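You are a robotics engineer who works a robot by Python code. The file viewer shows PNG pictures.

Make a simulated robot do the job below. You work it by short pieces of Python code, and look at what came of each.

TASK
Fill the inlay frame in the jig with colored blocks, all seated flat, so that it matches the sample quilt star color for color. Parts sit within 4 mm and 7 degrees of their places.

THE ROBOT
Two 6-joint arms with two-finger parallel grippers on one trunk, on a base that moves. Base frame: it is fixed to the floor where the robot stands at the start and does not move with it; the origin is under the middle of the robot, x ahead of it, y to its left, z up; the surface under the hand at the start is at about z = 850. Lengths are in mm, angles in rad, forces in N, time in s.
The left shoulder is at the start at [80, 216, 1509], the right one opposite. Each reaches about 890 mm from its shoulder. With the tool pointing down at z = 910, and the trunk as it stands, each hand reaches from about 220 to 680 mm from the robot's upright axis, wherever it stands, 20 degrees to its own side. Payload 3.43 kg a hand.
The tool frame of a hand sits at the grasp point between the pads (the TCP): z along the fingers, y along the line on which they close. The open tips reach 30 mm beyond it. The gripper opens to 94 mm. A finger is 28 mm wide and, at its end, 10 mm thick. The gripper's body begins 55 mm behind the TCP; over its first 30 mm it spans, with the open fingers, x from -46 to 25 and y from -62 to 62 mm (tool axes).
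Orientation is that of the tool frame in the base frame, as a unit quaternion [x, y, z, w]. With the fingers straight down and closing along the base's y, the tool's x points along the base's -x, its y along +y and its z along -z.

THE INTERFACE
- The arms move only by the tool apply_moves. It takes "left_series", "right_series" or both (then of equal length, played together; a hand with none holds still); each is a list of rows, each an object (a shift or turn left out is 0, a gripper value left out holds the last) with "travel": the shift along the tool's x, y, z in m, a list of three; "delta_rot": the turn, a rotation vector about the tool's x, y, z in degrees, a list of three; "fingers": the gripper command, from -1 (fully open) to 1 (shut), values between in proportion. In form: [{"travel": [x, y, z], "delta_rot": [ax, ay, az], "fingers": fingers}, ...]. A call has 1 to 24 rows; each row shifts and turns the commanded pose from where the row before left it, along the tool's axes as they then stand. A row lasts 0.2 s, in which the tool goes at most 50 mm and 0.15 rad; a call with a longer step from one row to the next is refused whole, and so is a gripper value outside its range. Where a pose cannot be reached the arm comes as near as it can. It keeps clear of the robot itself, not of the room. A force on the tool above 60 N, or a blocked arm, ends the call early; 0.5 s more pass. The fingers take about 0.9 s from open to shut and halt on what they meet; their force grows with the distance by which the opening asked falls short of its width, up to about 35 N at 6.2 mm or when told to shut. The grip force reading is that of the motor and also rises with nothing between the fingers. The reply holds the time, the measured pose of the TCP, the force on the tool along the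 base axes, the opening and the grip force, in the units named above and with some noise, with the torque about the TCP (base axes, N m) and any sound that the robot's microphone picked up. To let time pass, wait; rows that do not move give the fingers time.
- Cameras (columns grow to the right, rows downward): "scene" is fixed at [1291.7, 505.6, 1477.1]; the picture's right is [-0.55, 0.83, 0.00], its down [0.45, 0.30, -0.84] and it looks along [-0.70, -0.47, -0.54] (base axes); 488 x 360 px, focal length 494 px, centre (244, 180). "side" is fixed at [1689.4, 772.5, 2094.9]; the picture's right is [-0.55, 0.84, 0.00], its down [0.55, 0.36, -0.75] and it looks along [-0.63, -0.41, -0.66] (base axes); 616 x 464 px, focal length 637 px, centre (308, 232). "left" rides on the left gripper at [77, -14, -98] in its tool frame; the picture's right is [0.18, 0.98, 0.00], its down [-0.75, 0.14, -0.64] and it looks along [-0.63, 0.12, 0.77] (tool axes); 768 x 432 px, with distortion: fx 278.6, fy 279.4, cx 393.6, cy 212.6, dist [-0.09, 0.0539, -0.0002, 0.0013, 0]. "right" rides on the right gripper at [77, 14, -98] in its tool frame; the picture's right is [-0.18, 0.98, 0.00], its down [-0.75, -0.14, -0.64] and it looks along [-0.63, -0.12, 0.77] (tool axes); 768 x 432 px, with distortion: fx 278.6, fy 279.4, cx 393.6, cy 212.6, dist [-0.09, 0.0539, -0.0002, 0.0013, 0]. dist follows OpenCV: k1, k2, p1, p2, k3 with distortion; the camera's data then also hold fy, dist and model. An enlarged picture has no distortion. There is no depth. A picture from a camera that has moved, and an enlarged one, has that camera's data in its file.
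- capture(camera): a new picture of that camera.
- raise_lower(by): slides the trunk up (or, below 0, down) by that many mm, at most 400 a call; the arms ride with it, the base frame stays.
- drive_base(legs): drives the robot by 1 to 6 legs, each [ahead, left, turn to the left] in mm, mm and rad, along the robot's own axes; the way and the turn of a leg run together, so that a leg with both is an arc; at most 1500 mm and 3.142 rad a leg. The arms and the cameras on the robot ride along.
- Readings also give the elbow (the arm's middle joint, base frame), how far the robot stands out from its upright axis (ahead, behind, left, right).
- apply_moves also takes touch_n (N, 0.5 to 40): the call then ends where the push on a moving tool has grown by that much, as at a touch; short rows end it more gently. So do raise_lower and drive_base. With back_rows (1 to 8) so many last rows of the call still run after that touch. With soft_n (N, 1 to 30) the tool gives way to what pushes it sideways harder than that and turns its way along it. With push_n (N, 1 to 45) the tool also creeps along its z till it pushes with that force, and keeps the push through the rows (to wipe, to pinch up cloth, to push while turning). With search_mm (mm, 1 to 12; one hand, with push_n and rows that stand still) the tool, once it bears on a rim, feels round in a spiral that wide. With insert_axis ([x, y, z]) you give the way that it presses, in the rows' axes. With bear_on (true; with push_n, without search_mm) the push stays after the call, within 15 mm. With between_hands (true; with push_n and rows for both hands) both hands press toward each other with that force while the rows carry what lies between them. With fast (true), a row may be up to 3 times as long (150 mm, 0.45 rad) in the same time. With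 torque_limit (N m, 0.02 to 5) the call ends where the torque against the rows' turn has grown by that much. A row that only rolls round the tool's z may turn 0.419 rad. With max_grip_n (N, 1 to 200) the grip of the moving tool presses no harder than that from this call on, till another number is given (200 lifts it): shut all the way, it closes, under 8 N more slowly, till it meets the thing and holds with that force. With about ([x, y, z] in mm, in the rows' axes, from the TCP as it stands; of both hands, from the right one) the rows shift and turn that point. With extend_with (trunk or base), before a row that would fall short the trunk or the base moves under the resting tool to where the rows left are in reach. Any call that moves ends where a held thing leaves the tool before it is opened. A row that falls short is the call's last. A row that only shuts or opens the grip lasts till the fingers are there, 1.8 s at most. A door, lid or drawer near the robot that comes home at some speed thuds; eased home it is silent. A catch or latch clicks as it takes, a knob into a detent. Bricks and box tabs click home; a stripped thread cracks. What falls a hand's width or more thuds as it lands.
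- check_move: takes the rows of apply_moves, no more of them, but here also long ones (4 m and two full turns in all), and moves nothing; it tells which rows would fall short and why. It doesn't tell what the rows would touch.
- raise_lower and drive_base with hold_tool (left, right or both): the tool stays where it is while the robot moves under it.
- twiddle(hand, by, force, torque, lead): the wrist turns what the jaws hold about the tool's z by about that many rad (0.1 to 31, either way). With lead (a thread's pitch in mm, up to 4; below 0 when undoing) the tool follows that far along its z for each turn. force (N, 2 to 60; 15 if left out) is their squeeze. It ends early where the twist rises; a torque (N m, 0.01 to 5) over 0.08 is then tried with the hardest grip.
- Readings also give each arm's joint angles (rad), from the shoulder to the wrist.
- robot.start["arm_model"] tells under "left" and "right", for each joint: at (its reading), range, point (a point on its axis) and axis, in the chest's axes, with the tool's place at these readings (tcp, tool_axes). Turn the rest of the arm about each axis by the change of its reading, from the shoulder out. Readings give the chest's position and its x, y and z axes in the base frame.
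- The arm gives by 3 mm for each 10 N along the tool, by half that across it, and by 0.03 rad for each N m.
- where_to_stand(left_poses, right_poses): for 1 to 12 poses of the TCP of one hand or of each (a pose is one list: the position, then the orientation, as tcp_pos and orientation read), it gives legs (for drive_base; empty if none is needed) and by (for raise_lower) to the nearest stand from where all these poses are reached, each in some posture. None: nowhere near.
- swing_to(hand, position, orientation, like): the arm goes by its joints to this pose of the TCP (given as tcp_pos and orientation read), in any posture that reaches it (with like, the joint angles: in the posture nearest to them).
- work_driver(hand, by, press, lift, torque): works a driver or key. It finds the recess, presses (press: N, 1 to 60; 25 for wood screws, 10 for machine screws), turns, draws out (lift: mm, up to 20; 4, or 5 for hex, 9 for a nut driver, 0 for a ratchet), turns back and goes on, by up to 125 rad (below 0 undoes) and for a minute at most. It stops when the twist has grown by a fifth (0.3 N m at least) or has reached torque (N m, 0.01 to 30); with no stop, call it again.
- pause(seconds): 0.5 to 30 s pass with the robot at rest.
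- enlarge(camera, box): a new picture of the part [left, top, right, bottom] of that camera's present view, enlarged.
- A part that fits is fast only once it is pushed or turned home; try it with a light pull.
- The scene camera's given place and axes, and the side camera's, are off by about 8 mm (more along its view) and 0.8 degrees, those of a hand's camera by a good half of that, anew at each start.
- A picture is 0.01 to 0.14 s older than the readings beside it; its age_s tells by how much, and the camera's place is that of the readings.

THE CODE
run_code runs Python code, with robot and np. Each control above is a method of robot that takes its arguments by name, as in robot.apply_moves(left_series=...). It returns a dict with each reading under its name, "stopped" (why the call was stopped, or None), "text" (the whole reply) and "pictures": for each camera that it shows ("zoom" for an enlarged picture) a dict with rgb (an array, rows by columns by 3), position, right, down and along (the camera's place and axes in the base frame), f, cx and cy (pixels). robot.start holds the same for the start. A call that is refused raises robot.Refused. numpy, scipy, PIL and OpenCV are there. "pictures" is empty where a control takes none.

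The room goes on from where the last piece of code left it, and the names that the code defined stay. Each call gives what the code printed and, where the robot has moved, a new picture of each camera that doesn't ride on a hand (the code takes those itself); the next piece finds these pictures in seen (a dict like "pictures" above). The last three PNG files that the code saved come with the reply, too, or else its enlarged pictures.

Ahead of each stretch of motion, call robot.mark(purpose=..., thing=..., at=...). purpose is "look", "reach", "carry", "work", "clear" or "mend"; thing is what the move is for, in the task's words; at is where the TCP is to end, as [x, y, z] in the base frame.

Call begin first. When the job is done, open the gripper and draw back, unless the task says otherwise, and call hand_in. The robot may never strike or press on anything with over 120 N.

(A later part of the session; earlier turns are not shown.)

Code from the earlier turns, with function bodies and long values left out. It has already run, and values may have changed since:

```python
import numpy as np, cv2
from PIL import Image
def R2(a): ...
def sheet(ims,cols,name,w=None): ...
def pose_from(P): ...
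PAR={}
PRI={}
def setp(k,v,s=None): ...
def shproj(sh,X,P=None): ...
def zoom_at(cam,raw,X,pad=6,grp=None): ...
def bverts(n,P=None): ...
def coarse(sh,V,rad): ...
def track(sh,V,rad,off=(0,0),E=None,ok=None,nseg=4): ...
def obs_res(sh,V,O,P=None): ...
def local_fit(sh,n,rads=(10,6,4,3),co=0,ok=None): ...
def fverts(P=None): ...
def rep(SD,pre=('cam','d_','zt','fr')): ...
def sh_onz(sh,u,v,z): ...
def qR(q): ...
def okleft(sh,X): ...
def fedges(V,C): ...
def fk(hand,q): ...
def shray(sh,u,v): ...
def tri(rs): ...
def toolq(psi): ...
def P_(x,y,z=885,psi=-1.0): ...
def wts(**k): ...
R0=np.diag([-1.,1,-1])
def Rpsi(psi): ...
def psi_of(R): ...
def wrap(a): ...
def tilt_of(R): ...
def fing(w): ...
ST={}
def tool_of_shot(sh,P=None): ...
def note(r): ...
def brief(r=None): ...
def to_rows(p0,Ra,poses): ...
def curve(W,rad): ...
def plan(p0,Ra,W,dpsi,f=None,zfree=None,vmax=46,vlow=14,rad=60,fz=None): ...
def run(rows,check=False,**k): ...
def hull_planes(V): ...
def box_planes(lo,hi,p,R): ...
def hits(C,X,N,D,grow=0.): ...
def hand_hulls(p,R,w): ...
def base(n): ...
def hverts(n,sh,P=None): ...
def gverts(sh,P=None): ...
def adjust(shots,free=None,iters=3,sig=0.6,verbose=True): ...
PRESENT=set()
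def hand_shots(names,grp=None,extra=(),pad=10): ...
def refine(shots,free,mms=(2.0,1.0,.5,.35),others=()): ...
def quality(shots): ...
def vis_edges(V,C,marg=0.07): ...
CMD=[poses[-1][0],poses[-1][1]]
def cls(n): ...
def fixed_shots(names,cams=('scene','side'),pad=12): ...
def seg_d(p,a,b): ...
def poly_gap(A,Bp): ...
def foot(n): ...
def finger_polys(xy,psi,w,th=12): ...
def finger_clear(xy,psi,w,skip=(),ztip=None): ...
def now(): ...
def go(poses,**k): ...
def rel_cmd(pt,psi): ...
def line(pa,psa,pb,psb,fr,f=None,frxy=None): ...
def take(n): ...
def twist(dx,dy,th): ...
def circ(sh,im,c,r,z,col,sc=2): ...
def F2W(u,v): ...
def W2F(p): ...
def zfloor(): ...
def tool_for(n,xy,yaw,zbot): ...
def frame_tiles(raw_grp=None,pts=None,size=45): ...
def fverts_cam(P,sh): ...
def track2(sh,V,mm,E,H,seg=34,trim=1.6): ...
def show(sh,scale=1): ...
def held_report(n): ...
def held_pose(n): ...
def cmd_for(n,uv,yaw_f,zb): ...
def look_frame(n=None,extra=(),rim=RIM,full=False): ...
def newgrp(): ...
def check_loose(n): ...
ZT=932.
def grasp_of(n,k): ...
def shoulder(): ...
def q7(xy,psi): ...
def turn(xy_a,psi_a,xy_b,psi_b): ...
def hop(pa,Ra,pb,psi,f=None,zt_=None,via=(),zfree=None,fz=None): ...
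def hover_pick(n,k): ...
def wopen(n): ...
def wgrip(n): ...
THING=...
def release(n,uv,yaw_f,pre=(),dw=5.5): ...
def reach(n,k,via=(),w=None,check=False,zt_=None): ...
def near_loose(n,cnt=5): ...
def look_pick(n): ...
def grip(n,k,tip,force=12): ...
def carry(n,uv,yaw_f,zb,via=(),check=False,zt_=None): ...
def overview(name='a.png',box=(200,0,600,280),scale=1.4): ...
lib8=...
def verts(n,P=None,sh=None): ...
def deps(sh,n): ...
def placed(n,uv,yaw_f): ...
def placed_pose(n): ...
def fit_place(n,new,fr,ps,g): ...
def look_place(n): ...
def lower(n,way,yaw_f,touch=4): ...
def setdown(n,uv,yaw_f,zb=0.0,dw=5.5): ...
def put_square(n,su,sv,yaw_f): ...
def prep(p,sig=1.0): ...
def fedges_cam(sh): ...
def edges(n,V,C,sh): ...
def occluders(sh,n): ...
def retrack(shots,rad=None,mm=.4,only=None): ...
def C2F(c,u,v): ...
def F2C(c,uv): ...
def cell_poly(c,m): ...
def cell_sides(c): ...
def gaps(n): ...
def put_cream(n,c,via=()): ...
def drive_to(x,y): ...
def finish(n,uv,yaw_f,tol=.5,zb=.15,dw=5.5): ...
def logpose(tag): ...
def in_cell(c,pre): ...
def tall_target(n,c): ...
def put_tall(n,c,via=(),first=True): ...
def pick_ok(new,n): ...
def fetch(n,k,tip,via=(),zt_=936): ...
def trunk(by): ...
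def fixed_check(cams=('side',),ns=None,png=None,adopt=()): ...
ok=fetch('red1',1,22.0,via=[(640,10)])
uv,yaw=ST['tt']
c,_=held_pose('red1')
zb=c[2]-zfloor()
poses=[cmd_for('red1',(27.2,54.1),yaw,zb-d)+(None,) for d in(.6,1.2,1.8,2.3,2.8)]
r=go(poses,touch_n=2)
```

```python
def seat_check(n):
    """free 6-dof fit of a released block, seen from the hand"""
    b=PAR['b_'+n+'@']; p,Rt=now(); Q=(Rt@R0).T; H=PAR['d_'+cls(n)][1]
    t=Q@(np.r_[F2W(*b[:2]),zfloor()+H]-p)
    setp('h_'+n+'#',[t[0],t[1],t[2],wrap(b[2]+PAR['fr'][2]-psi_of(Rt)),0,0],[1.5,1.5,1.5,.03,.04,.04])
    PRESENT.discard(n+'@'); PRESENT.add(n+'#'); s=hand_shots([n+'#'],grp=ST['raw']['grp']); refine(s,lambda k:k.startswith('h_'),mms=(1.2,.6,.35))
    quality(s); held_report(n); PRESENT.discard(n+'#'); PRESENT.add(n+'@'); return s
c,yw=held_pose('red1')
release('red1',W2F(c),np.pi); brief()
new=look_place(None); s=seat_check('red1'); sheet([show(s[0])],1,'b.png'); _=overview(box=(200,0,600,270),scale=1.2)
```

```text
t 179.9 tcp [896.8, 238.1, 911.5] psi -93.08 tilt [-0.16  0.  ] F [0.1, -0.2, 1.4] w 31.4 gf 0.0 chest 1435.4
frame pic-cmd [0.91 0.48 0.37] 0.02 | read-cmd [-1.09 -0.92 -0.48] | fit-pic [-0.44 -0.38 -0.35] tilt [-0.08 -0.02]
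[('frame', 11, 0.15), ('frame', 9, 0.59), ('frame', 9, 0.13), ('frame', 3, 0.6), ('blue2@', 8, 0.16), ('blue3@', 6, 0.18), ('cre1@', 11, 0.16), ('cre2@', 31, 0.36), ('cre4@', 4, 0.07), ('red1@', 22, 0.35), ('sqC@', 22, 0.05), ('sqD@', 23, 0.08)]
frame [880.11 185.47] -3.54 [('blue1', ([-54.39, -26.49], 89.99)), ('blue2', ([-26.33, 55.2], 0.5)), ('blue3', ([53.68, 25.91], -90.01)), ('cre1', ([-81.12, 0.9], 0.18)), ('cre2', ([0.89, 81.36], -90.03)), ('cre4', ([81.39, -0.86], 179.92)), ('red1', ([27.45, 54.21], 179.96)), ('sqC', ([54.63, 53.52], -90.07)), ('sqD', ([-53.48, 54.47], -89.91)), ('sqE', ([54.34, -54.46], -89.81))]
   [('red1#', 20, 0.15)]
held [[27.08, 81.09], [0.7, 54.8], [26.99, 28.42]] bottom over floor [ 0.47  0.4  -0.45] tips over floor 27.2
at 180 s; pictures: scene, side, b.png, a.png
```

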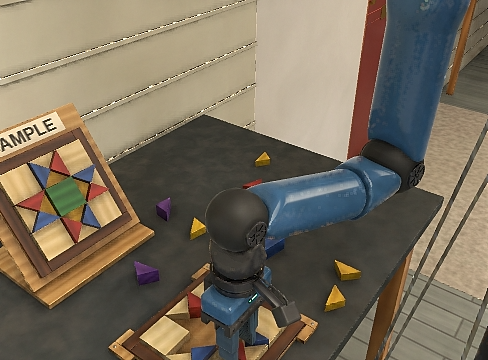

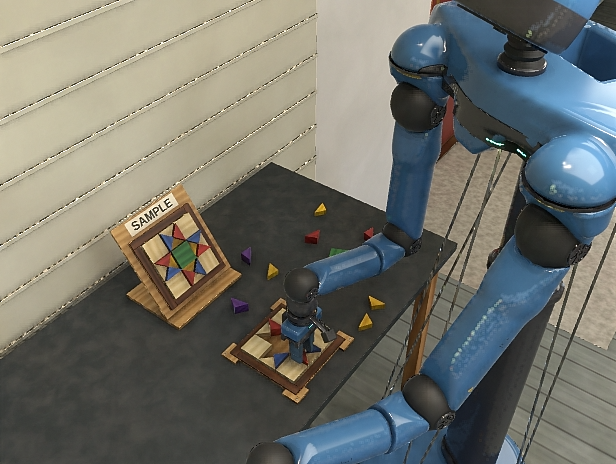

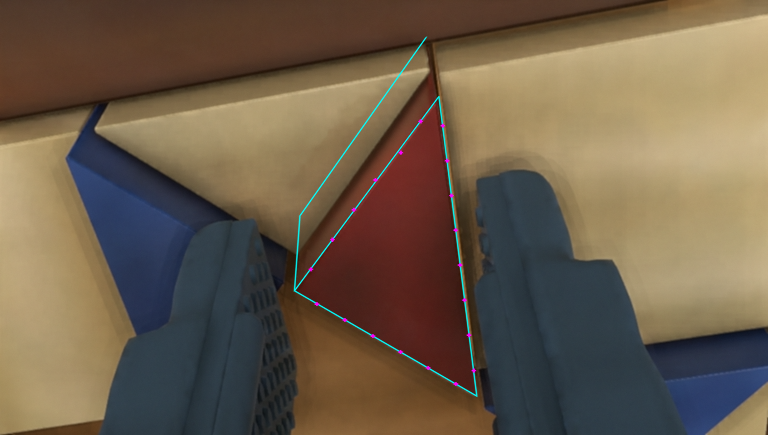

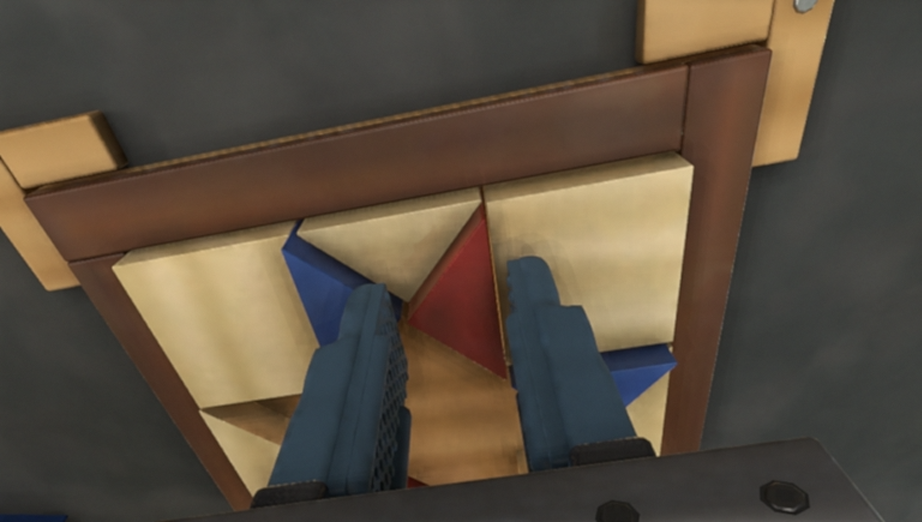

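```python
def put_tall2(n,c,via=()):
    ut,vh,s,yaw,o=tall_target(n,c); assert o is not None
    if not carry(n,C2F(c,ut-4,vh-s*2),yaw,30,via=via,zt_=950): return False
    look_place(n); ut,vh,s,yaw,o=tall_target(n,c); print('target',ut,vh,gaps(n))
    z1=2.3+30+PAR['h_'+n+'#'][2]   # tips 2.3 over the partner's top
    way=[(4,1.5,26),(4,1.5,21),(4,1.5,16),(4,1.5,z1+4),(2.6,.9,z1+1.6),(.8,.1,z1+.7),(0,0,z1)]
    ok=lower(n,[(C2F(c,ut-du,vh-s*dv),z) for du,dv,z in way],yaw,touch=3)
    look_place(n); print(gaps(n)); overview(box=(200,0,600,270),scale=1.2); ST['tt']=(C2F(c,ut,vh),yaw); print(ST['tt']); return ok
if fetch('red3',0,22.3,via=[(680,50)]): print(put_tall2('red3',0,via=[(680,20)]))
```

```text
[('scene', 11, [-0.31, -0.1, -0.01], 0.36), ('side', 17, [-0.04, -0.03, -0.0], 0.19)] [(np.float64(38.0), 'green'), (np.float64(81.4), 'yel1'), (np.float64(94.0), 'green')]
t 182.8 tcp [513.5, 27.9, 916.2] psi -24.24 tilt [0.41 0.26] F [0.4, 0.2, 0.4] w 43.7 gf 0.1 chest 1435.4
hover pic-cmd [ 1.05 -0.13 -0.32] 0.13 | read-cmd [-0.73 -1.9  -0.94] | fit-pic [-0.95 -0.39 -0.31] tilt [0.28 0.26]
   [('red3', 26, 0.17)]
   [('green', 41, 0.2)]
   [('blue4', 22, 0.42)]
shift of red3 [ 0.01 -0.    0.  ]
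side frame [880.43 186.4 ] -3.49 [('blue1', ([-54.21, -26.45], 90.04)), ('blue2', ([-26.99, 55.8], 0.59)), ('blue3', ([54.16, 26.11], -89.63)), ('cre1', ([-81.18, 1.2], 0.29)), ('cre2', ([0.93, 81.71], -89.95)), ('cre3', ([0.58, -81.24], 89.95)), ('cre4', ([81.53, -1.09], 179.94)), ('red1', ([27.34, 54.26], -179.48)), ('red2', ([-27.08, -54.12], 0.32)), ('sqB', ([-54.41, -53.8], -0.45)), ('sqC', ([54.73, 53.8], -90.04)), ('sqD', ([-53.88, 54.57], -89.63)), ('sqE', ([54.48, -54.41], -89.79))]
t 185.5 tcp [514.9, 28.0, 901.7] psi -24.24 tilt [0.16 0.2 ] F [-0.1, -0.1, 0.3] w 25.6 gf 9.7 chest 1435.4
t 188.6 tcp [930.3, 169.6, 936.5] psi -3.44 tilt [-0.11  0.12] F [-0.2, 0.0, -0.3] w 25.6 gf 9.3 chest 1435.4
frame pic-cmd [ 0.28  1.66 -0.6 ] 0.12 | read-cmd [ 0.64 -0.6  -0.6 ] | fit-pic [-0.17 -1.66  0.56] tilt [-0.12  0.12]
[('red3#', 20, 0.24), ('frame', 13, 0.26), ('frame', 6, 0.19), ('frame', 15, 0.67), ('blue3@', 12, 0.39), ('cre3@', 17, 0.05), ('cre4@', 1, 0.28), ('red1@', 37, 0.57), ('red2@', 30, 0.88), ('sqC@', 16, 0.1), ('sqE@', 19, 0.16)]
frame [880.16 185.96] -3.52 [('blue3', ([54.09, 25.83], -89.94)), ('cre3', ([0.29, -81.36], 89.94)), ('cre4', ([81.4, -0.98], -179.98)), ('red1', ([27.3, 54.14], -179.57)), ('red2', ([-27.55, -54.37], 0.0)), ('sqC', ([54.42, 53.36], -90.11)), ('sqE', ([54.12, -54.55], -89.74))]
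held [[76.95, -25.78], [50.46, 0.41], [24.28, -26.08]] bottom over floor [30.16 30.1  30.1 ] tips over floor 52.26
in hand [  0.148 -13.234 -26.521   1.575  -0.002  -0.003]
target 54.37824124388143 -27.419574746377037 [(1.86, 'blue3@'), (1.92, 'sqE@'), (2.05, 'cre4@'), (26.21, 'sqC@'), (35.71, 'red1@')]
t 190.3 tcp [932.2, 167.5, 912.9] psi -3.44 tilt [0.01 0.23] F [0.1, -0.1, -0.4] w 25.6 gf 9.8 chest 1435.4
frame pic-cmd [-2.04  0.79  0.5 ] 0.47 | read-cmd [-1.31 -0.98  0.18] | fit-pic [ 0.34 -0.55 -0.17] tilt [-0.11  0.11]
[('red3#', 20, 0.26), ('frame', 14, 0.32), ('frame', 13, 1.33), ('frame', 2, 0.35), ('frame', 22, 0.91), ('blue3@', 9, 0.16), ('cre3@', 18, 0.22), ('cre4@', 4, 0.11), ('red1@', 38, 0.65), ('red2@', 27, 0.67), ('sqC@', 16, 0.01), ('sqE@', 20, 0.09)]
frame [880.07 186.18] -3.55 [('blue3', ([54.22, 25.87], -89.89)), ('cre3', ([0.14, -81.39], 89.92)), ('cre4', ([81.22, -0.98], 179.97)), ('red1', ([27.29, 54.22], -179.38)), ('red2', ([-27.38, -54.36], 0.25)), ('sqC', ([54.4, 53.47], -90.04)), ('sqE', ([54.24, -54.46], -89.69))]
held [[79.18, -27.19], [52.67, -1.02], [26.5, -27.52]] bottom over floor [6.1  6.2  6.18] tips over floor 28.26
in hand [  0.156 -13.265 -26.483   1.574  -0.      0.   ]
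[(0.31, 'sqE@'), (1.35, 'cre4@'), (1.46, 'blue3@'), (27.83, 'sqC@'), (38.06, 'cre3@')]
((np.float64(54.37824124388143), np.float64(-27.419574746377037)), 1.5707963267948966)
True
at 190 s; pictures: scene, side, b.png, a.png
```

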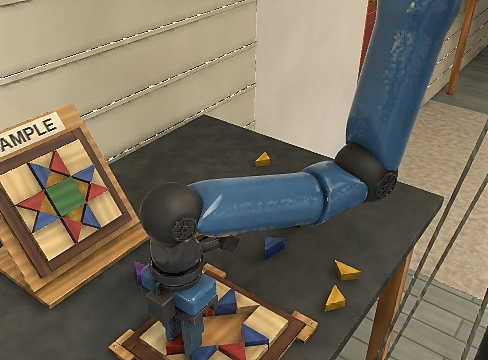

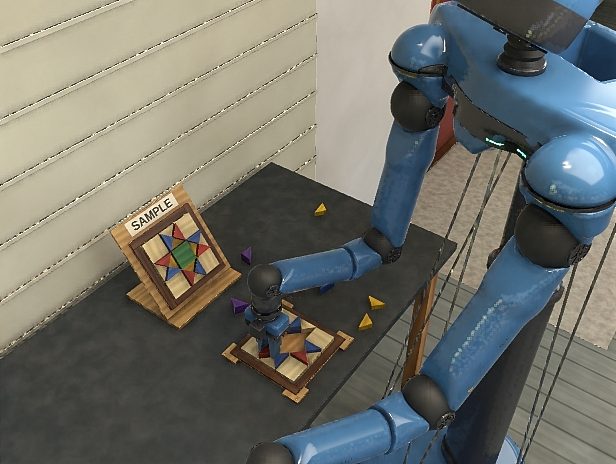

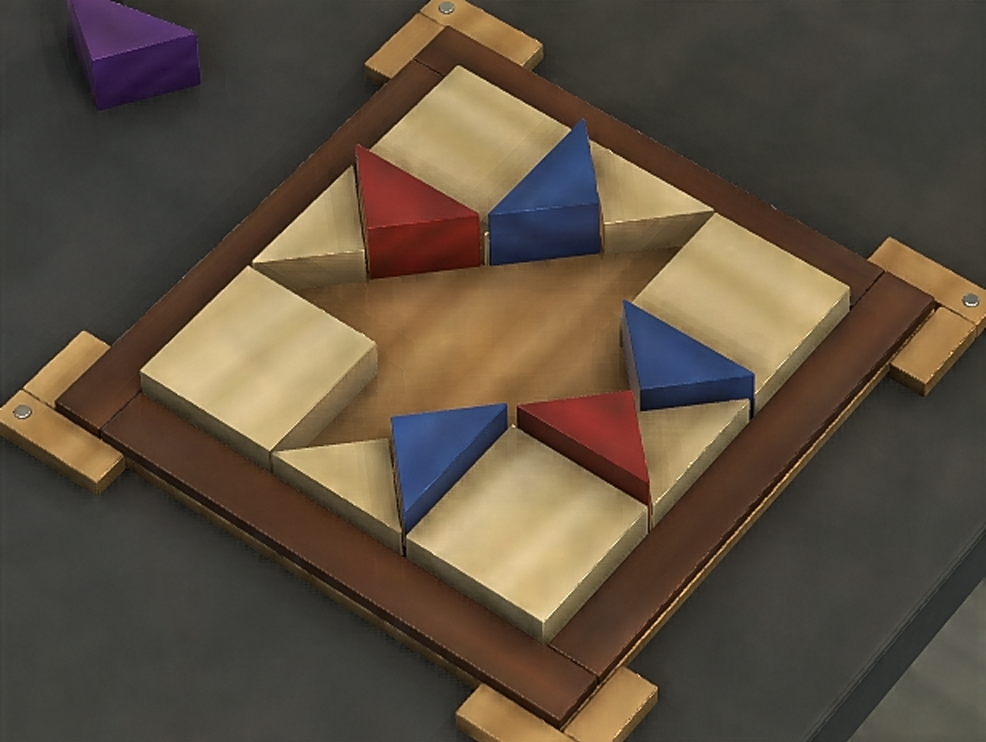

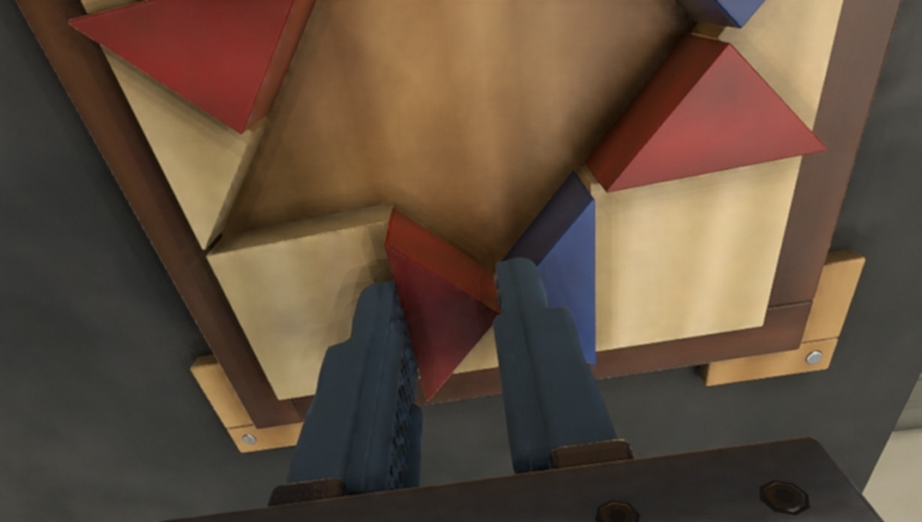

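```python
setdown('red3',(54.4,-27.35),np.pi/2,zb=5.7)
def yel_target(c):
    _,Pb=in_cell(c,'blue'); _,Pr=in_cell(c,'red'); _,Pc=in_cell(c,'cre'); hh=PAR['d_yel'][0]/2
    a=Pb[1].sum(); b=Pr[1][0]-Pr[1][1]
    return min(28.3,(a+b)/2-hh+.2,Pc[1][0]-hh),(a-b)/2
U0=-4.
def put_yel(n,c,via=()):
    ut,vt=yel_target(c); yaw=wrap(c*np.pi/2)
    if not carry(n,C2F(c,U0,vt),yaw,23,via=via,zt_=940): return False
    look_place(n); ut,vt=yel_target(c); v0=float(np.clip(vt,-.6,.6))
    pc,Rc=cmd_for(n,C2F(c,U0,v0),yaw,0); print('target',ut,vt,gaps(n),'fingers',finger_clear(pc,psi_of(Rc),31,ztip=zfloor()+5))
    ok=lower(n,[(C2F(c,U0,v0),z) for z in(19,14.2,9.4,4.8,1.6,.5)],yaw,touch=3)
    look_place(n); print(gaps(n),'fingers',finger_clear(now()[0],psi_of(now()[1]),31,ztip=zfloor()+5)); overview(box=(200,0,600,270),scale=1.2); return ok
if fetch('yel1',0,8.5,via=[(660,20)]): print(put_yel('yel1',1,via=[(660,10)]))
```

```text
t 190.9 tcp [934.7, 167.9, 912.7] psi -3.9 tilt [-0.11  0.12] F [0.5, 1.2, -0.1] w 31.7 gf 0.1 chest 1435.4
[('scene', 15, [0.13, -0.03, 0.0], 0.18), ('side', 12, [0.08, -0.02, 0.0], 0.09)] [(np.float64(133.5), 'red4'), (np.float64(161.1), 'green'), (np.float64(187.9), 'red4')]
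t 194.6 tcp [388.6, -25.6, 906.5] psi 5.16 tilt [-0.01  0.23] F [-0.2, 0.1, -0.3] w 43.6 gf 0.0 chest 1435.4
hover pic-cmd [ 0.28 -0.01 -0.43] 0.11 | read-cmd [ 0.89 -3.71 -0.56] | fit-pic [ 0.2  -0.74 -0.14] tilt [0.04 0.28]
   [('yel1', 26, 0.23)]
   [('red4', 34, 0.44)]
shift of yel1 [-0.    0.01 -0.  ]
side frame [880.41 186.36] -3.49 [('blue1', ([-54.34, -26.37], 90.24)), ('blue2', ([-26.99, 55.74], 0.62)), ('blue3', ([54.17, 26.09], -89.7)), ('cre1', ([-81.05, 0.82], -0.1)), ('cre2', ([0.94, 81.71], -90.03)), ('cre3', ([0.55, -81.25], 89.97)), ('cre4', ([81.44, -1.22], -179.92)), ('red1', ([27.34, 54.26], -179.34)), ('red2', ([-27.09, -54.19], 0.48)), ('red3', ([55.29, -27.41], 90.12)), ('sqB', ([-54.44, -53.77], -0.29)), ('sqC', ([54.73, 53.77], -90.05)), ('sqD', ([-53.93, 54.59], -89.66)), ('sqE', ([54.48, -54.5], -89.85))]
t 197.6 tcp [388.8, -21.8, 887.0] psi 5.16 tilt [-0.01  0.23] F [1.0, -0.5, 1.2] w 25.6 gf 9.4 chest 1435.4
t 201.2 tcp [878.8, 195.8, 916.5] psi -3.21 tilt [0.   0.11] F [-0.4, -0.6, 1.1] w 25.6 gf 10.0 chest 1435.4
frame pic-cmd [-0.15  0.41 -0.47] 0.34 | read-cmd [-1.62  0.43  0.2 ] | fit-pic [-0.16  0.32  0.34] tilt [-0.03  0.09]
[('yel1#', 21, 0.24), ('frame', 12, 0.1), ('frame', 12, 0.14), ('frame', 7, 0.29), ('frame', 4, 0.14), ('blue1@', 19, 0.16), ('blue2@', 25, 0.16), ('blue3@', 10, 0.27), ('cre1@', 9, 0.08), ('cre2@', 13, 0.02), ('cre3@', 8, 0.02), ('cre4@', 2, 0.21), ('red1@', 16, 0.57), ('red2@', 22, 0.18), ('red3@', 4, 0.09), ('sqB@', 22, 0.2), ('sqC@', 5, 0.05), ('sqD@', 9, 0.28), ('sqE@', 12, 0.14)]
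frame [880.13 186.07] -3.48 [('blue1', ([-54.25, -26.69], 89.99)), ('blue2', ([-26.61, 55.11], 0.54)), ('blue3', ([54.16, 26.12], -89.97)), ('cre1', ([-81.21, 0.98], 0.11)), ('cre2', ([1.04, 81.22], -90.02)), ('cre3', ([0.14, -81.35], 89.9)), ('cre4', ([81.21, -1.09], -179.93)), ('red1', ([27.4, 53.95], -179.67)), ('red2', ([-27.21, -54.11], 0.34)), ('red3', ([55.12, -27.82], 90.16)), ('sqB', ([-54.42, -53.85], -0.25)), ('sqC', ([54.4, 53.42], -90.06)), ('sqD', ([-53.76, 54.3], -89.94)), ('sqE', ([54.39, -54.51], -89.76))]
held [[25.53, -2.98], [-0.94, 23.28], [-27.2, -3.2]] bottom over floor [23.46 24.03 24.18] tips over floor 31.37
in hand [ -0.031 -13.264 -22.015   1.571   0.006   0.013]
target 28.3 0.3484743067441656 [(17.11, 'blue1@'), (19.63, 'red3@'), (21.8, 'sqD@'), (22.08, 'blue3@'), (22.1, 'blue2@')] fingers [(np.float64(3.1), 'red1@'), (np.float64(3.3), 'blue2@'), (np.float64(13.0), 'sqD@')]
t 202.8 tcp [880.4, 195.7, 892.8] psi -3.78 tilt [0.   0.11] F [-0.6, 0.1, -0.4] w 25.6 gf 10.3 chest 1435.4
frame pic-cmd [ 1.8  -0.79 -1.07] 0.14 | read-cmd [-0.18  0.54  0.02] | fit-pic [-0.04  0.87  1.04] tilt [-0.05  0.07]
[('yel1#', 21, 0.1), ('frame', 10, 0.18), ('frame', 11, 0.13), ('frame', 4, 0.14), ('frame', 1, 0.42), ('blue1@', 11, 0.06), ('blue2@', 10, 0.29), ('blue3@', 2, 0.44), ('cre2@', 8, 0.01), ('cre3@', 8, 0.08), ('cre4@', 2, 0.12), ('red2@', 8, 0.22), ('sqB@', 18, 0.15), ('sqC@', 2, 0.04), ('sqE@', 7, 0.18)]
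frame [880.17 185.79] -3.43 [('blue1', ([-54.25, -26.58], 89.94)), ('blue2', ([-26.65, 54.86], 0.49)), ('blue3', ([54.2, 26.37], -89.93)), ('cre2', ([1.04, 81.26], -90.04)), ('cre3', ([0.14, -81.22], 89.96)), ('cre4', ([81.19, -1.17], -179.86)), ('red1', ([27.56, 53.79], -179.66)), ('red2', ([-26.7, -54.62], 0.31)), ('red3', ([55.12, -27.82], 90.16)), ('sqB', ([-54.98, -53.8], -0.33)), ('sqC', ([54.4, 53.45], -90.07)), ('sqE', ([54.48, -54.38], -89.84))]
held [[27.67, -3.63], [1.33, 22.77], [-25.07, -3.57]] bottom over floor [0.63 0.62 0.44] tips over floor 7.95
in hand [ -0.298 -13.239 -21.88    1.574   0.002  -0.004]
[(17.9, 'red3@'), (18.15, 'blue1@'), (21.31, 'blue3@'), (21.52, 'sqC@'), (21.95, 'red1@')] fingers [(np.float64(1.6), 'red1@'), (np.float64(4.0), 'blue2@'), (np.float64(11.9), 'sqC@')]
True
at 203 s; pictures: scene, side, b.png, a.png
```

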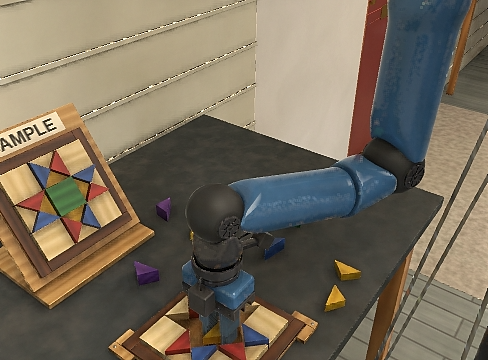

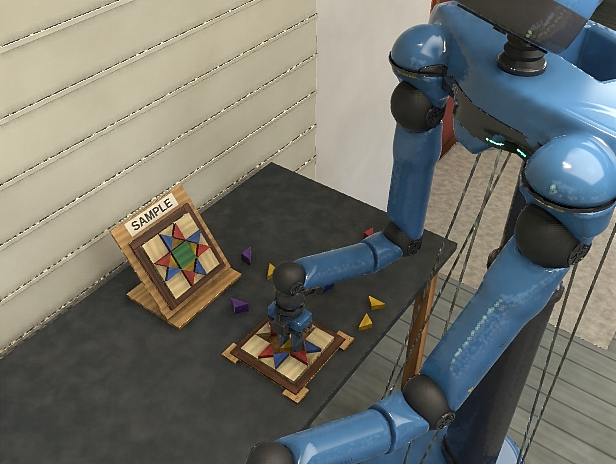

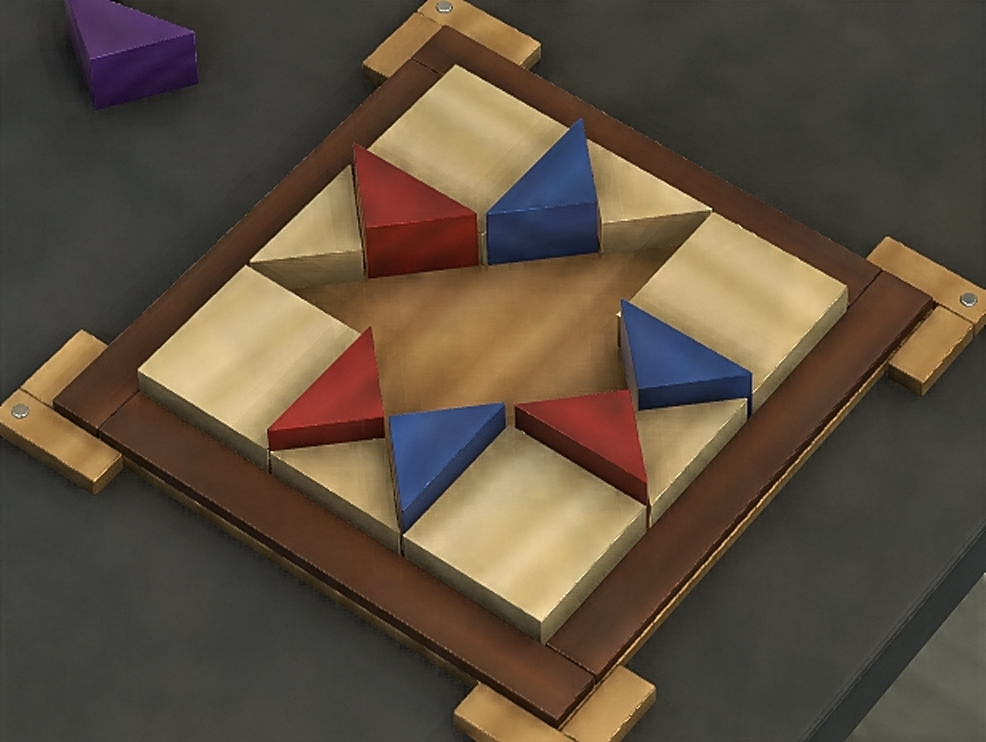

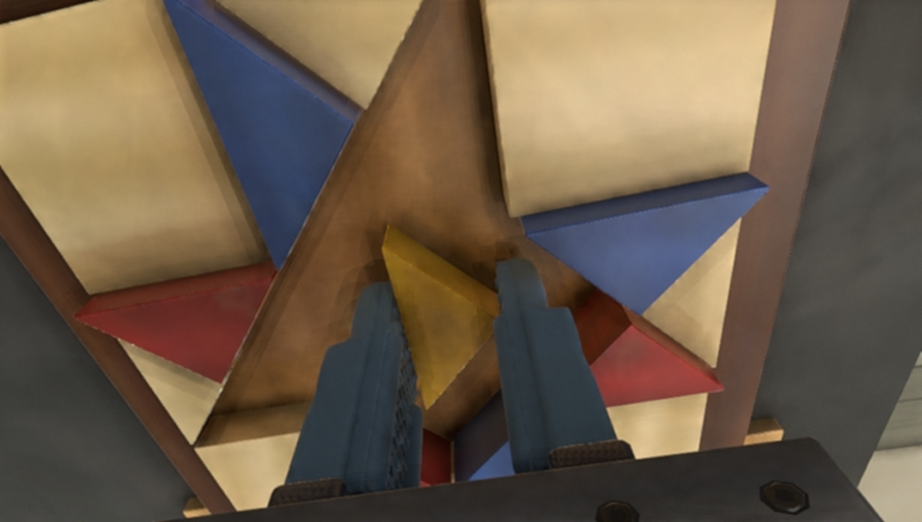

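```python
src=lib8[lib8.index('def fit_place'):lib8.index('def look_place')].replace('[.5,.5,.004]','[.4,.4,.002]')
src=src.replace("        SD=refine(fr+ps,lambda k:k in(g,fk_) or k.endswith('@'),mms=(.7,.45,.3))","        refine(fr+ps,lambda k:k in(g,fk_),mms=(1.1,.7))\n        SD=refine(fr+ps,lambda k:k in(g,fk_) or k.endswith('@'),mms=(.7,.45,.35))")
src=src.replace("logpose('frame'); print([(o[0],len(o[1]),round(float(np.median(abs(obs_res(s,verts(o[0],None,s),o[1])))),2)) for s in new+fr+ps for o in s['obs'] if len(o[1])])","logpose('frame'); rr=np.concatenate([abs(obs_res(s,verts(o[0],None,s),o[1])) for s in new+fr+ps for o in s['obs'] if len(o[1])]); print('edge points',len(rr),'median',np.median(rr).round(2),'p90',np.percentile(rr,90).round(2))")
src=src.replace("for s in ps])","for s in ps if len(s['obs'][0][1])>7])")
exec(src)
def tpose(c,u,v,tips,f=None): return (np.r_[F2W(*C2F(c,u,v)),zfloor()+30+tips],Rpsi(psi_of(CMD[1])),f)
def regrip_for_push(n,c):
    ut,vt=yel_target(c); v0=float(np.clip(vt,-.6,.6))
    finish(n,C2F(c,U0,v0),wrap(c*np.pi/2),tol=.8,dw=4.2)
    u,v=F2C(c,W2F(CMD[0])); z=CMD[0][2]-30-zfloor(); ue=U0-3+47
    robot.mark(purpose='work',thing=THING['yel'],at=tpose(c,ut+47,vt,8.6)[0].tolist())
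    poses=[tpose(c,u,v,z+8),tpose(c,u,v,z+19),tpose(c,u+.5,v,32),tpose(c,u+4,v0,34,-1.),tpose(c,u+12,v0,34),tpose(c,u+21,v0,34),tpose(c,ue-3,v0,33.5),tpose(c,ue,v0,33)]
    go(poses); brief(); look_place(None)
def push_home(n,c):
    ut,vt=yel_target(c); b=PAR['b_'+n+'@']; u0,v0=F2C(c,b[:2]); us=u0-3+47; ue=ut+47
    pt=tpose(c,us,v0,8.6); print('push from',round(u0,2),round(v0,2),'to',round(ut,2),round(vt,2),'w',ST['w'],'fingers',finger_clear(pt[0],psi_of(pt[1]),94,ztip=zfloor()+6))
    assert ST['w']>92.5
    poses=[tpose(c,us,v0,z) for z in(28.5,23.6,18.7,13.8,10)]+[tpose(c,us+1.5,v0,8.7)]
    uu=np.linspace(us+1.5,ue-4.5,7)[1:].tolist()+[ue-2,ue-.7,ue]
    poses+=[tpose(c,u,v0+(vt-v0)*min(1,(u-us)/(ue-us-6)),8.6) for u in uu]
    r=go(poses,touch_n=4); brief(); placed(n,C2F(c,ut,vt),wrap(c*np.pi/2)); look_place(None)
    print('pad at',(F2C(c,W2F(now()[0]))-[47,0]).round(2),'yellow at',F2C(c,PAR['b_'+n+'@'][:2]).round(2)); overview(box=(150,0,650,280),scale=1.3)
regrip_for_push('yel1',1); _=overview(box=(150,0,650,280),scale=1.3)
```

```text
error [1.54 0.4 ] 0.56 -0.07
t 203.7 tcp [879.0, 193.0, 894.5] psi -3.78 tilt [0.   0.11] F [-0.3, -0.7, 0.1] w 30.4 gf 0.0 chest 1435.4
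t 205.8 tcp [879.4, 225.8, 917.6] psi -3.78 tilt [0. 0.] F [-0.7, 0.0, -1.0] w 93.9 gf 0.2 chest 1435.4
frame pic-cmd [-2.39  0.4   0.15] -0.05 | read-cmd [-2.93  0.07 -0.2 ] | fit-pic [ 0.33 -0.36  0.48] tilt [0.06 0.08]
edge points 305 median 0.27 p90 1.21
frame [880.11 185.95] -3.5 [('blue1', ([-54.43, -26.76], 89.86)), ('blue2', ([-26.69, 55.2], 0.66)), ('blue3', ([54.33, 25.95], -89.91)), ('cre1', ([-81.2, 0.91], 0.24)), ('cre2', ([1.18, 81.32], -90.06)), ('cre3', ([0.16, -81.36], 89.8)), ('red1', ([27.63, 53.85], -179.55)), ('red2', ([-27.26, -54.34], 0.4)), ('red3', ([55.29, -27.78], 90.6)), ('sqB', ([-54.51, -53.87], -0.24)), ('sqC', ([54.4, 53.63], -90.08)), ('sqD', ([-53.9, 54.27], -89.66)), ('yel1', ([-1.18, -4.28], 89.9))]
at 206 s; pictures: scene, side, a.png
```

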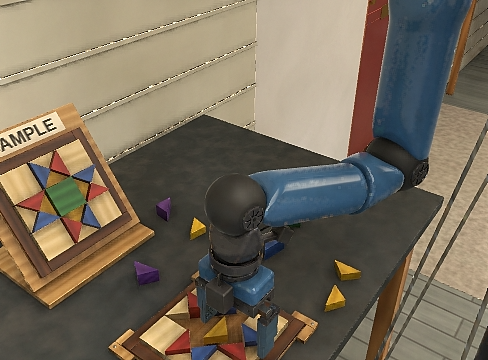

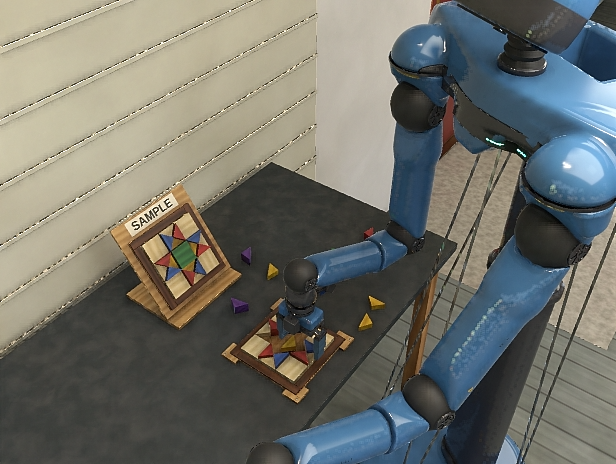

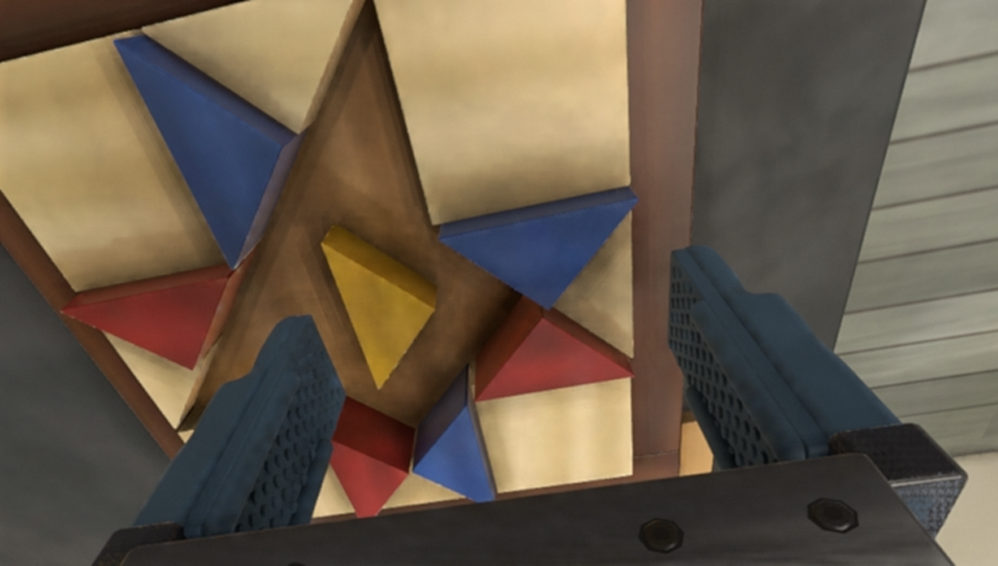

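```python
push_home('yel1',1); fixed_check(png='b.png')
```

```text
push from -4.28 1.18 to 28.3 0.42 w 93.9 fingers [(np.float64(3.0), 'yel1@'), (np.float64(5.4), 'cre2@'), (np.float64(12.1), 'blue2@')]
t 209.0 tcp [885.6, 260.5, 892.3] psi -3.78 tilt [ 0.11 -0.  ] F [0.3, -0.2, -0.5] w 93.9 gf 0.1 chest 1435.4
frame pic-cmd [0.59 0.57 0.77] -0.01 | read-cmd [ 1.31 -0.64 -1.1 ] | fit-pic [-0.13 -0.63 -0.12] tilt [0.14 0.04]
edge points 253 median 0.24 p90 0.93
frame [880.17 186.22] -3.52 [('blue1', ([-54.45, -26.77], 89.86)), ('blue2', ([-26.75, 55.55], 1.19)), ('cre1', ([-81.13, 0.78], 0.07)), ('cre3', ([0.37, -81.38], 89.93)), ('red1', ([27.6, 53.9], -179.54)), ('red2', ([-27.25, -54.34], 0.28)), ('sqB', ([-54.53, -53.91], -0.3)), ('sqD', ([-54.01, 54.4], -89.74)), ('sqE', ([54.39, -54.49], -89.76))]
pad at [28.    0.03] yellow at [28.1   1.22]
side frame [880.5  186.38] -3.46 [('blue1', ([-54.45, -26.77], 89.86)), ('blue2', ([-26.75, 55.55], 1.19)), ('blue3', ([54.12, 26.05], -89.67)), ('cre1', ([-81.13, 0.78], 0.07)), ('cre2', ([1.33, 81.72], -89.84)), ('cre3', ([0.37, -81.24], 89.92)), ('cre4', ([81.34, -1.21], -179.84)), ('red1', ([27.23, 54.0], -179.34)), ('red2', ([-27.14, -54.21], 0.32)), ('red3', ([55.27, -27.43], 90.2)), ('sqB', ([-54.53, -53.72], -0.27)), ('sqC', ([54.66, 53.75], -90.1)), ('sqD', ([-54.01, 54.4], -89.74)), ('sqE', ([54.36, -54.49], -89.89)), ('yel1', ([-1.22, 28.1], 91.17))]
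at 209 s; pictures: scene, side, a.png, b.png
```

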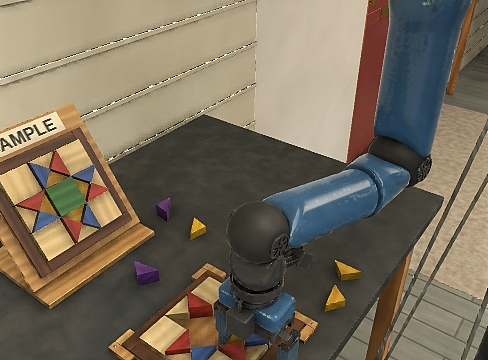

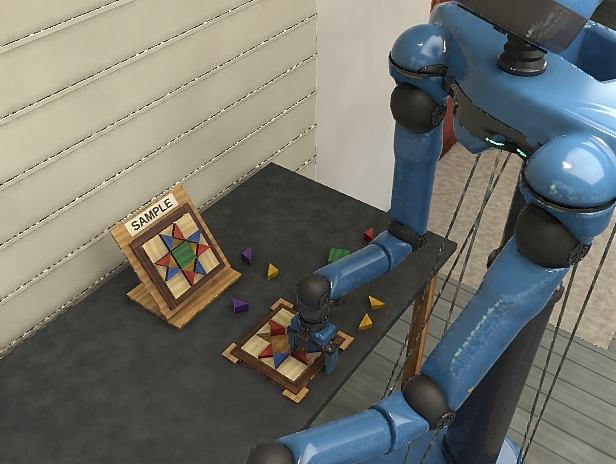

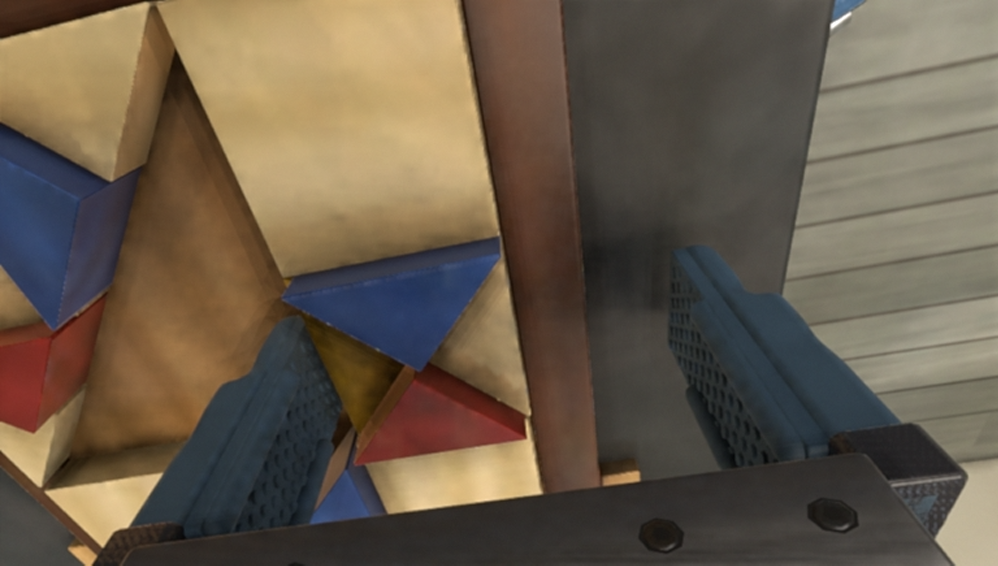

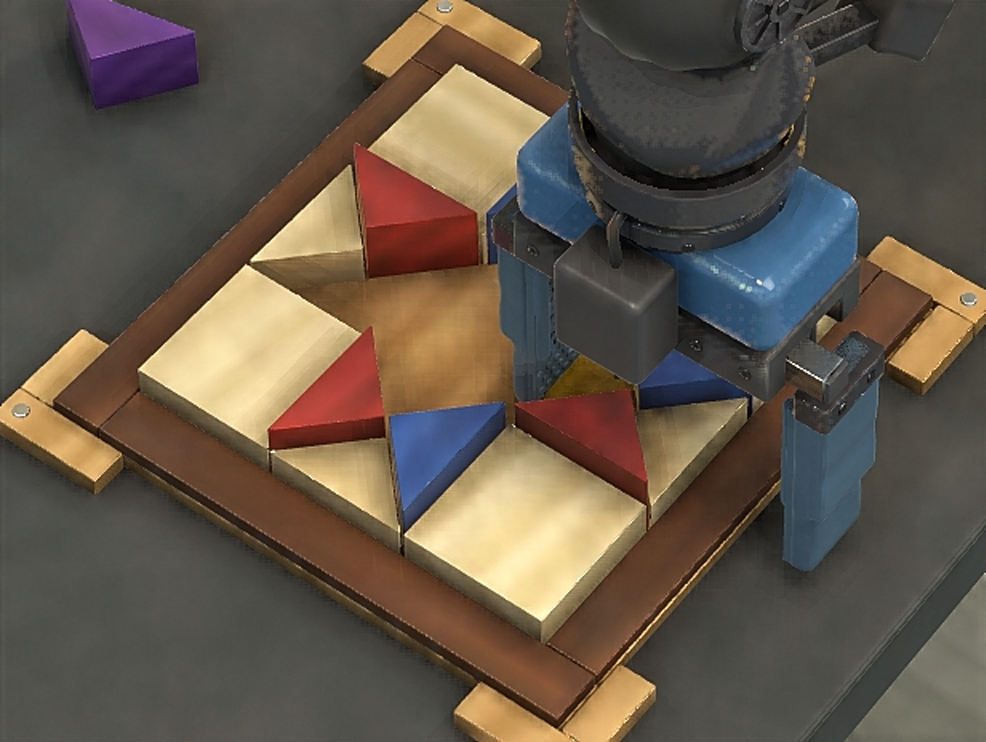

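```python
PRE=[]
def hop(pa,Ra,pb,psi,f=None,zt_=None,via=(),zfree=None,fz=None):
    z=zt_ or ZT; first=[np.array(q) for q in PRE]; p1=first[-1] if first else pa
    W=first+[np.r_[p1[:2],z]]+[np.r_[v,z] for v in via]+[np.r_[pb[:2],z],pb]
    return plan(pa,Ra,W,turn(pa,psi_of(Ra),pb,psi),f=f,zfree=zfree if zfree is not None else z-14,rad=45,vlow=20,fz=fz)
def backoff(c):
    PRE[:]=[CMD[0]+np.r_[R2(PAR['fr'][2]+c*np.pi/2)@[-3,0],2.5]]
_go=go
def go(poses,**k):
    if not k.get('check'): PRE[:]=[]
    return _go(poses,**k)
backoff(1); robot.mark(purpose='clear',thing=THING['yel'],at=(CMD[0]+[0,0,40]).tolist())
ok=fetch('yel2',0,8.5,zt_=938); print(ok)
if ok:
    robot.mark(purpose='carry',thing=THING['yel'],at=[*F2W(9,0),893])
    go(plan(CMD[0],CMD[1],[CMD[0]+[0,0,55]],0,vmax=25)); brief()
    print(drive_to(659,776))
```

```text
[('scene', 6, [-0.08, -0.12, -0.01], 0.01), ('side', 14, [0.02, -0.03, -0.0], 0.11)] [(np.float64(34.4), 'pur1'), (np.float64(88.2), 'pur1'), (np.float64(101.3), 'blue4')]
t 211.7 tcp [687.7, 6.7, 906.1] psi 29.66 tilt [0.16 0.28] F [0.1, -0.3, -0.3] w 64.7 gf 0.2 chest 1435.7
hover pic-cmd [ 0.81 -0.1  -2.83] 0.3 | read-cmd [ 0.2   0.42 -0.96] | fit-pic [ 0.77  0.15 -1.06] tilt [0.08 0.28]
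   [('yel2', 20, 0.4)]
   [('blue4', 41, 0.54)]
shift of yel2 [-0.02 -0.02 -0.  ]
side frame [880.4  186.43] -3.5 [('blue1', ([-54.27, -26.4], 90.16)), ('blue2', ([-26.96, 55.83], 0.98)), ('blue3', ([54.17, 26.08], -89.69)), ('cre1', ([-81.02, 0.77], -0.15)), ('cre2', ([0.92, 81.73], -90.01)), ('cre3', ([0.59, -81.25], 89.97)), ('cre4', ([81.44, -1.2], -179.79)), ('red1', ([27.36, 54.22], -179.33)), ('red2', ([-27.06, -54.13], 0.47)), ('red3', ([55.37, -27.42], 90.23)), ('sqB', ([-54.53, -53.66], 0.29)), ('sqC', ([54.72, 53.77], -90.04)), ('sqD', ([-54.1, 54.74], -89.8)), ('sqE', ([54.5, -54.49], -89.84)), ('yel1', ([-1.23, 28.44], 91.28))]
t 215.5 tcp [686.2, 5.0, 889.1] psi 29.32 tilt [0.08 0.14] F [0.2, 0.1, 0.3] w 25.5 gf 9.8 chest 1435.7
True
t 216.5 tcp [685.4, 4.2, 945.6] psi 29.32 tilt [0.11 0.03] F [0.0, 0.3, -0.4] w 25.5 gf 9.8 chest 1435.7
t 219.0 tcp [690.7, 229.5, 946.1] psi 29.32 tilt [0.11 0.03] F [0.1, 0.0, 0.7] w 25.5 gf 9.7 chest 1434.9
[659.1, 775.8, -0.62] [632.0, 403.0, 366.0, 516.0]
True
at 219 s; pictures: scene, side, a.png, b.png
```

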